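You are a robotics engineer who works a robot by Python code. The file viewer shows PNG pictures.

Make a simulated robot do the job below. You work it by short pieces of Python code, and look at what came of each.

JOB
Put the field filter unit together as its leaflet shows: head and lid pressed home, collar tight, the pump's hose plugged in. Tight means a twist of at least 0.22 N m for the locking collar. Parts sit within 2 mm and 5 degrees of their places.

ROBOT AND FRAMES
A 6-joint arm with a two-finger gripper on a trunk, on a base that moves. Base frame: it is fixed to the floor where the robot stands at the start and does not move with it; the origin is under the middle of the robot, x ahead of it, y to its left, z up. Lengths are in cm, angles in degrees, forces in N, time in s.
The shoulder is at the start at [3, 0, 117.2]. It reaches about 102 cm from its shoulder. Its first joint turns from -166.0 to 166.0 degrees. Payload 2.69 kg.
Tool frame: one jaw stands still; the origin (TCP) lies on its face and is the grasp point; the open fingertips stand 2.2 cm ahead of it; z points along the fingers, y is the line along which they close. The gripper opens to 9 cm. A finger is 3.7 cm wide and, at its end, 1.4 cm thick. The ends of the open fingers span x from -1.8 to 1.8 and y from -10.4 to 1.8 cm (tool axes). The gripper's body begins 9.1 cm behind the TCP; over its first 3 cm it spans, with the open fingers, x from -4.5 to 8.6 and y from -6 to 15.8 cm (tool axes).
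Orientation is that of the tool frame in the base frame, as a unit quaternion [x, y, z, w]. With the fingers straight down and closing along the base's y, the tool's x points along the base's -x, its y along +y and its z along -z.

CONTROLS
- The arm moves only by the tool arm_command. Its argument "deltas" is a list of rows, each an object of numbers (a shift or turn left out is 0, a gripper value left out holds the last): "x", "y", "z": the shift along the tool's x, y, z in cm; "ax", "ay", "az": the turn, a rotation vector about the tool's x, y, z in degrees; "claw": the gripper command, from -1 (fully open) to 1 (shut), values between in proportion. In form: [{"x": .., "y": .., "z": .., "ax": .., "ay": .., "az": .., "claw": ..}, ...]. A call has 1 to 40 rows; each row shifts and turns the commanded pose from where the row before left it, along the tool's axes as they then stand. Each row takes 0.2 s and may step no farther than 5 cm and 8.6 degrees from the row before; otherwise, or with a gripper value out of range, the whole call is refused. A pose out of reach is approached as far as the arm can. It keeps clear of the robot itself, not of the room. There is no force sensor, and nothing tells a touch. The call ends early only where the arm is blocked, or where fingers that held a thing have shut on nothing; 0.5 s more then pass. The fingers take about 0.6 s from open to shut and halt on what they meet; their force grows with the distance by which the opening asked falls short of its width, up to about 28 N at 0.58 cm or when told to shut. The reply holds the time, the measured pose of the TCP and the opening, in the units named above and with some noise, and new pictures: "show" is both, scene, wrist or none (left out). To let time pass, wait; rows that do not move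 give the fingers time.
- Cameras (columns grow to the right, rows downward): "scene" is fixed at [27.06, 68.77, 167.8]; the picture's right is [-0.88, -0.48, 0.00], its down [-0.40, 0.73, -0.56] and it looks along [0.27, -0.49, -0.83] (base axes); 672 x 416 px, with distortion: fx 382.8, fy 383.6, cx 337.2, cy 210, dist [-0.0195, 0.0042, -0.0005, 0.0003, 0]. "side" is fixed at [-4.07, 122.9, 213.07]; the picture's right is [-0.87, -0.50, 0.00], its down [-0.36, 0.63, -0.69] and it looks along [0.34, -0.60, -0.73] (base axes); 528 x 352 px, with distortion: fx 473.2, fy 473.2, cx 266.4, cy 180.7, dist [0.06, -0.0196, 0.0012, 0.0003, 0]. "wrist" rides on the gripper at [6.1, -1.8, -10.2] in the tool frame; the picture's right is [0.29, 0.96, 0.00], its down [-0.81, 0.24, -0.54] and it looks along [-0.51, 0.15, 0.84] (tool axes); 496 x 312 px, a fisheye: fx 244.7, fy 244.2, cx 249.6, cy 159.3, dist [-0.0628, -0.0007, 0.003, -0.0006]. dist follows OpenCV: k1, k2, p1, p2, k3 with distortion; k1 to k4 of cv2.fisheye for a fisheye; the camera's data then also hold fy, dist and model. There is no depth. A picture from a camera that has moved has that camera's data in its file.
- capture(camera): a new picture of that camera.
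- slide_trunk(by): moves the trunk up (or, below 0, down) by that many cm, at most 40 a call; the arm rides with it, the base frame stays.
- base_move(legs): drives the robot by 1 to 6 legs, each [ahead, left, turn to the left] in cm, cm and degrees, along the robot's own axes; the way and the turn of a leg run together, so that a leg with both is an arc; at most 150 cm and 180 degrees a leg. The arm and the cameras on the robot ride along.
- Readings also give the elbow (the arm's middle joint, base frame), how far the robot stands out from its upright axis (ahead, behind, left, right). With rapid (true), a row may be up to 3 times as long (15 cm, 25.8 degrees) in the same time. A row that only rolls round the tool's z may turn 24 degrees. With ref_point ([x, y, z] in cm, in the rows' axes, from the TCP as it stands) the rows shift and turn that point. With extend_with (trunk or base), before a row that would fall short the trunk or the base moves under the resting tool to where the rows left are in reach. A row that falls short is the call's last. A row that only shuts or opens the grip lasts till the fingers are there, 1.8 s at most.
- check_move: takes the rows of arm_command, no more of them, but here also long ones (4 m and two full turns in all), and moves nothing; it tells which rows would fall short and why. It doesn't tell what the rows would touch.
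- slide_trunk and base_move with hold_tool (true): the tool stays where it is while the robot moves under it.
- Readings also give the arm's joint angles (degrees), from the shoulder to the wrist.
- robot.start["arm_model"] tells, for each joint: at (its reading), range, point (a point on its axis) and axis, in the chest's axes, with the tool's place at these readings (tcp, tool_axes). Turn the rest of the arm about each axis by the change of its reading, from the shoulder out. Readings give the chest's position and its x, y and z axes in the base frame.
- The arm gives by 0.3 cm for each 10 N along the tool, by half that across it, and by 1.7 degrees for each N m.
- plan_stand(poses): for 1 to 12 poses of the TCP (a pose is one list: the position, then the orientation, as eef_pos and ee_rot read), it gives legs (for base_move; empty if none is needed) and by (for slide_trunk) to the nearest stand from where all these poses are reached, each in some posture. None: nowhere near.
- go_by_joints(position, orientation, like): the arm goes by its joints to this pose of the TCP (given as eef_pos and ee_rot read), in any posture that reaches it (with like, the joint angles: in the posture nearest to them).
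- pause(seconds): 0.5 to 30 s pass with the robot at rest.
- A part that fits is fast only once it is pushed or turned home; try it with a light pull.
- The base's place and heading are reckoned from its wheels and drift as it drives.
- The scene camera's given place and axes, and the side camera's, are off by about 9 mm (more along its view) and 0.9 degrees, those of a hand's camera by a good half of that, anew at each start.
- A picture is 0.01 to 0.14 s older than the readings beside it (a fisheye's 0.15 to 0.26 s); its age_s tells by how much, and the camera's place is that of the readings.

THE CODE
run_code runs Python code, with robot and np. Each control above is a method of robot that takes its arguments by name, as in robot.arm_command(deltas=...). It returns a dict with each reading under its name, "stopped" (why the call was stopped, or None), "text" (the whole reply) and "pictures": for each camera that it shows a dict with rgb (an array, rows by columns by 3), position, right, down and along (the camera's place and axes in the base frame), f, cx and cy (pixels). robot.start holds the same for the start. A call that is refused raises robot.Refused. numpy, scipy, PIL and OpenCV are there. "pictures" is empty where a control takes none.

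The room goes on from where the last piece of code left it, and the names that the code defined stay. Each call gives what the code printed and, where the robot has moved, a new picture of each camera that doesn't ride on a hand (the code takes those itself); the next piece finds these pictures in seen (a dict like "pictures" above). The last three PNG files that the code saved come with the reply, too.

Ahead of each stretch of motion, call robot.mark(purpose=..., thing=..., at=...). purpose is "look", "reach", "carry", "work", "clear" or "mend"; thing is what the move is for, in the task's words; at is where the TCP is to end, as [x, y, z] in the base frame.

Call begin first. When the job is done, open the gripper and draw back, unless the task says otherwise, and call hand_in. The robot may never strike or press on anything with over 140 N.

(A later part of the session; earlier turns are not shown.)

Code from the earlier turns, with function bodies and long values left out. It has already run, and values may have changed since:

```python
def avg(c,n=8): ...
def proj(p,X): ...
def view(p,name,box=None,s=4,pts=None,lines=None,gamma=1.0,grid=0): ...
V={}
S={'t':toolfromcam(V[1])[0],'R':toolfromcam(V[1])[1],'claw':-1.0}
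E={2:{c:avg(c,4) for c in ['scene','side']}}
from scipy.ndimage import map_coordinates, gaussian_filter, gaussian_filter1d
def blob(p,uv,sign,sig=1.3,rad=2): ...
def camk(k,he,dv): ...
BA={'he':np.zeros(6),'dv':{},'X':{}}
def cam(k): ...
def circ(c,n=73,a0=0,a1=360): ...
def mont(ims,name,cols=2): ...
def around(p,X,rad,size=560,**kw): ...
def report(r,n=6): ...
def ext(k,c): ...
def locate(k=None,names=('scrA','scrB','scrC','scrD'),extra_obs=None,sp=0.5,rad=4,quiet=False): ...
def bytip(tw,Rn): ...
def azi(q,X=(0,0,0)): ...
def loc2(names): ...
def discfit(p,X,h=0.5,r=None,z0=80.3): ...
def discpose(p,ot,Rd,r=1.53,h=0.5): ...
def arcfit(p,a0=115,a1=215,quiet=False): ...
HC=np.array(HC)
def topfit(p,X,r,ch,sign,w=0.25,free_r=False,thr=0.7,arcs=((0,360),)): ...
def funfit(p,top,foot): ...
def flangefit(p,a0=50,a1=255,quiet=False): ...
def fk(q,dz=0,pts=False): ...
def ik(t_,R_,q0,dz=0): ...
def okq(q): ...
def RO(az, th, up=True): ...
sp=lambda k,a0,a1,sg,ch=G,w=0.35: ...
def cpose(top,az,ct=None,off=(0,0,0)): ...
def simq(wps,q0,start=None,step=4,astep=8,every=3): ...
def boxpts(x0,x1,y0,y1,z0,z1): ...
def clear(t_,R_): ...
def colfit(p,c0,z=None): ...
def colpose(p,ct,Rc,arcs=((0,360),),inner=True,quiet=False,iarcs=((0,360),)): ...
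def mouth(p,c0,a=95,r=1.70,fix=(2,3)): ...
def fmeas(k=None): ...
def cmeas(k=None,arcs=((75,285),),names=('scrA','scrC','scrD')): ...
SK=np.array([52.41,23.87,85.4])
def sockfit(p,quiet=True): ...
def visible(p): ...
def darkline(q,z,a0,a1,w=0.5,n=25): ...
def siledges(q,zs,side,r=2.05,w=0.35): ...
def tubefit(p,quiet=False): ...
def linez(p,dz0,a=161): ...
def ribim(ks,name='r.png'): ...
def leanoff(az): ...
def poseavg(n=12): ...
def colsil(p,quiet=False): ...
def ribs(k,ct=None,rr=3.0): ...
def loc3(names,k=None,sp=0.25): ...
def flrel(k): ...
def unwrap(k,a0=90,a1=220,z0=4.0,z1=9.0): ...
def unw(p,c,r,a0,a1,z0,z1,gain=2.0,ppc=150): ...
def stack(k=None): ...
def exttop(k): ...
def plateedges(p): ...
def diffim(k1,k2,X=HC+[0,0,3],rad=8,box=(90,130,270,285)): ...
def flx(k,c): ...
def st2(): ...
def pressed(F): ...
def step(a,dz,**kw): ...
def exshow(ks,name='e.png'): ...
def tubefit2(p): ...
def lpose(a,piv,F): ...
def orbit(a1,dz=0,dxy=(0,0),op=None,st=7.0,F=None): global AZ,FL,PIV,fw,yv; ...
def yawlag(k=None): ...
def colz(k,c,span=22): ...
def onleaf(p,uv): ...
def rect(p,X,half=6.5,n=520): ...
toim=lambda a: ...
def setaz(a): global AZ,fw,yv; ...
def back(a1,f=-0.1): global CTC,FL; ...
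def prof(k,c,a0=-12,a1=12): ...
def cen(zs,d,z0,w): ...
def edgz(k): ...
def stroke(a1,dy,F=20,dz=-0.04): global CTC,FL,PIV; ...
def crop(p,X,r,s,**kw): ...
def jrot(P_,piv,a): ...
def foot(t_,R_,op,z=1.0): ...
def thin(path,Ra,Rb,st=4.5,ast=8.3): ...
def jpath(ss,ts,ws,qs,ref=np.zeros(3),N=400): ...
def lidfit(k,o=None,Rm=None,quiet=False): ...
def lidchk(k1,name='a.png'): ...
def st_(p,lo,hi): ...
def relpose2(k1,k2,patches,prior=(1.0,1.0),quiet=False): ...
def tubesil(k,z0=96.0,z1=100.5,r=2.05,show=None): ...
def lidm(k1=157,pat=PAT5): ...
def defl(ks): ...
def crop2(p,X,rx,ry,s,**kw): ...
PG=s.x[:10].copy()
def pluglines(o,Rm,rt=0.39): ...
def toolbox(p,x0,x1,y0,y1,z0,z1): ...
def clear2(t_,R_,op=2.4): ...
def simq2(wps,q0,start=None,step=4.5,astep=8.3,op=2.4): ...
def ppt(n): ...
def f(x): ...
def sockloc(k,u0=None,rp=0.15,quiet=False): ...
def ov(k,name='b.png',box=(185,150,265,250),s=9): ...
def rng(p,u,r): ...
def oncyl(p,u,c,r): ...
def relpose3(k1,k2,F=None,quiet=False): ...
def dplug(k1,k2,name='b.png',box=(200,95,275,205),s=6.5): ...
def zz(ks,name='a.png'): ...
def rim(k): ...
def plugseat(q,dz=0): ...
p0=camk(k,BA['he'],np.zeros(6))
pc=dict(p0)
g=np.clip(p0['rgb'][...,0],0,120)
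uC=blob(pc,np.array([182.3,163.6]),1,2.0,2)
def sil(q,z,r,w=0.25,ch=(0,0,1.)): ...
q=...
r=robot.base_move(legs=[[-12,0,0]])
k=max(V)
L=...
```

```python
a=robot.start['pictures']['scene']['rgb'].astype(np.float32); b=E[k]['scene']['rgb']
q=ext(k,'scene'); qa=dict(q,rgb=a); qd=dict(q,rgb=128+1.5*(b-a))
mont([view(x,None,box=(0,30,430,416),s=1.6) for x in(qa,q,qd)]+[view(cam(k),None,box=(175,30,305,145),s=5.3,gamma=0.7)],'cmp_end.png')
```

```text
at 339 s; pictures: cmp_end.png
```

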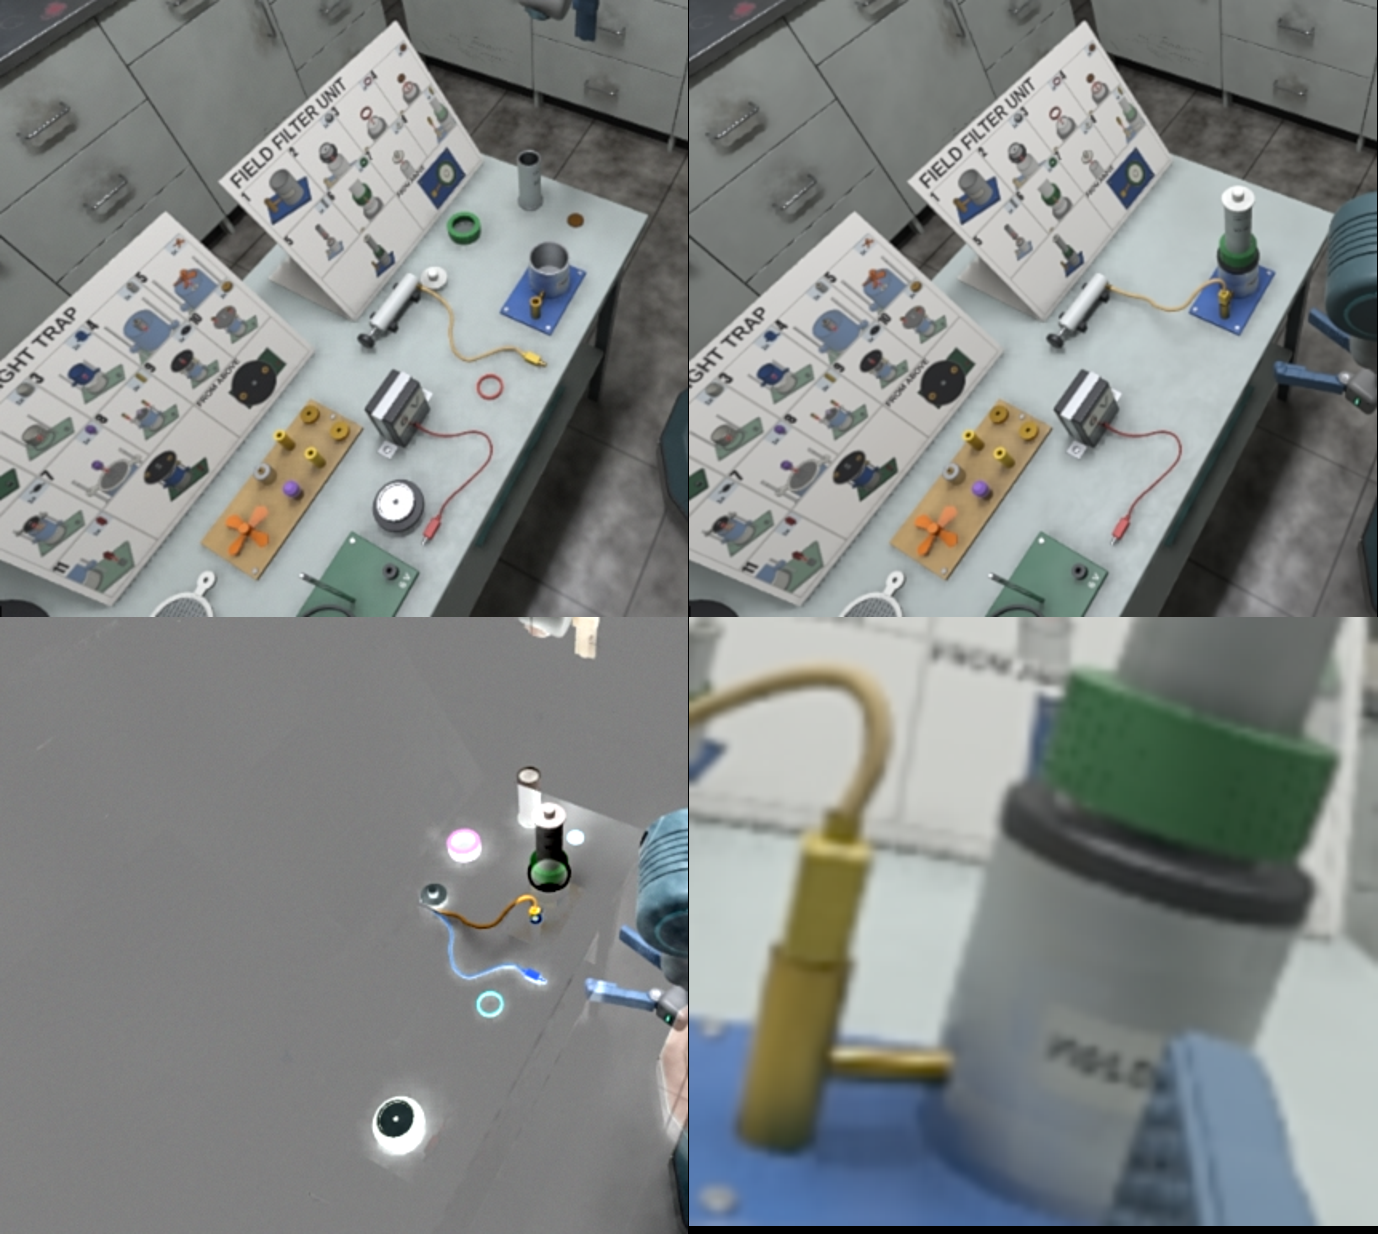

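Request:
hand_in()

```text
Handed in.
```

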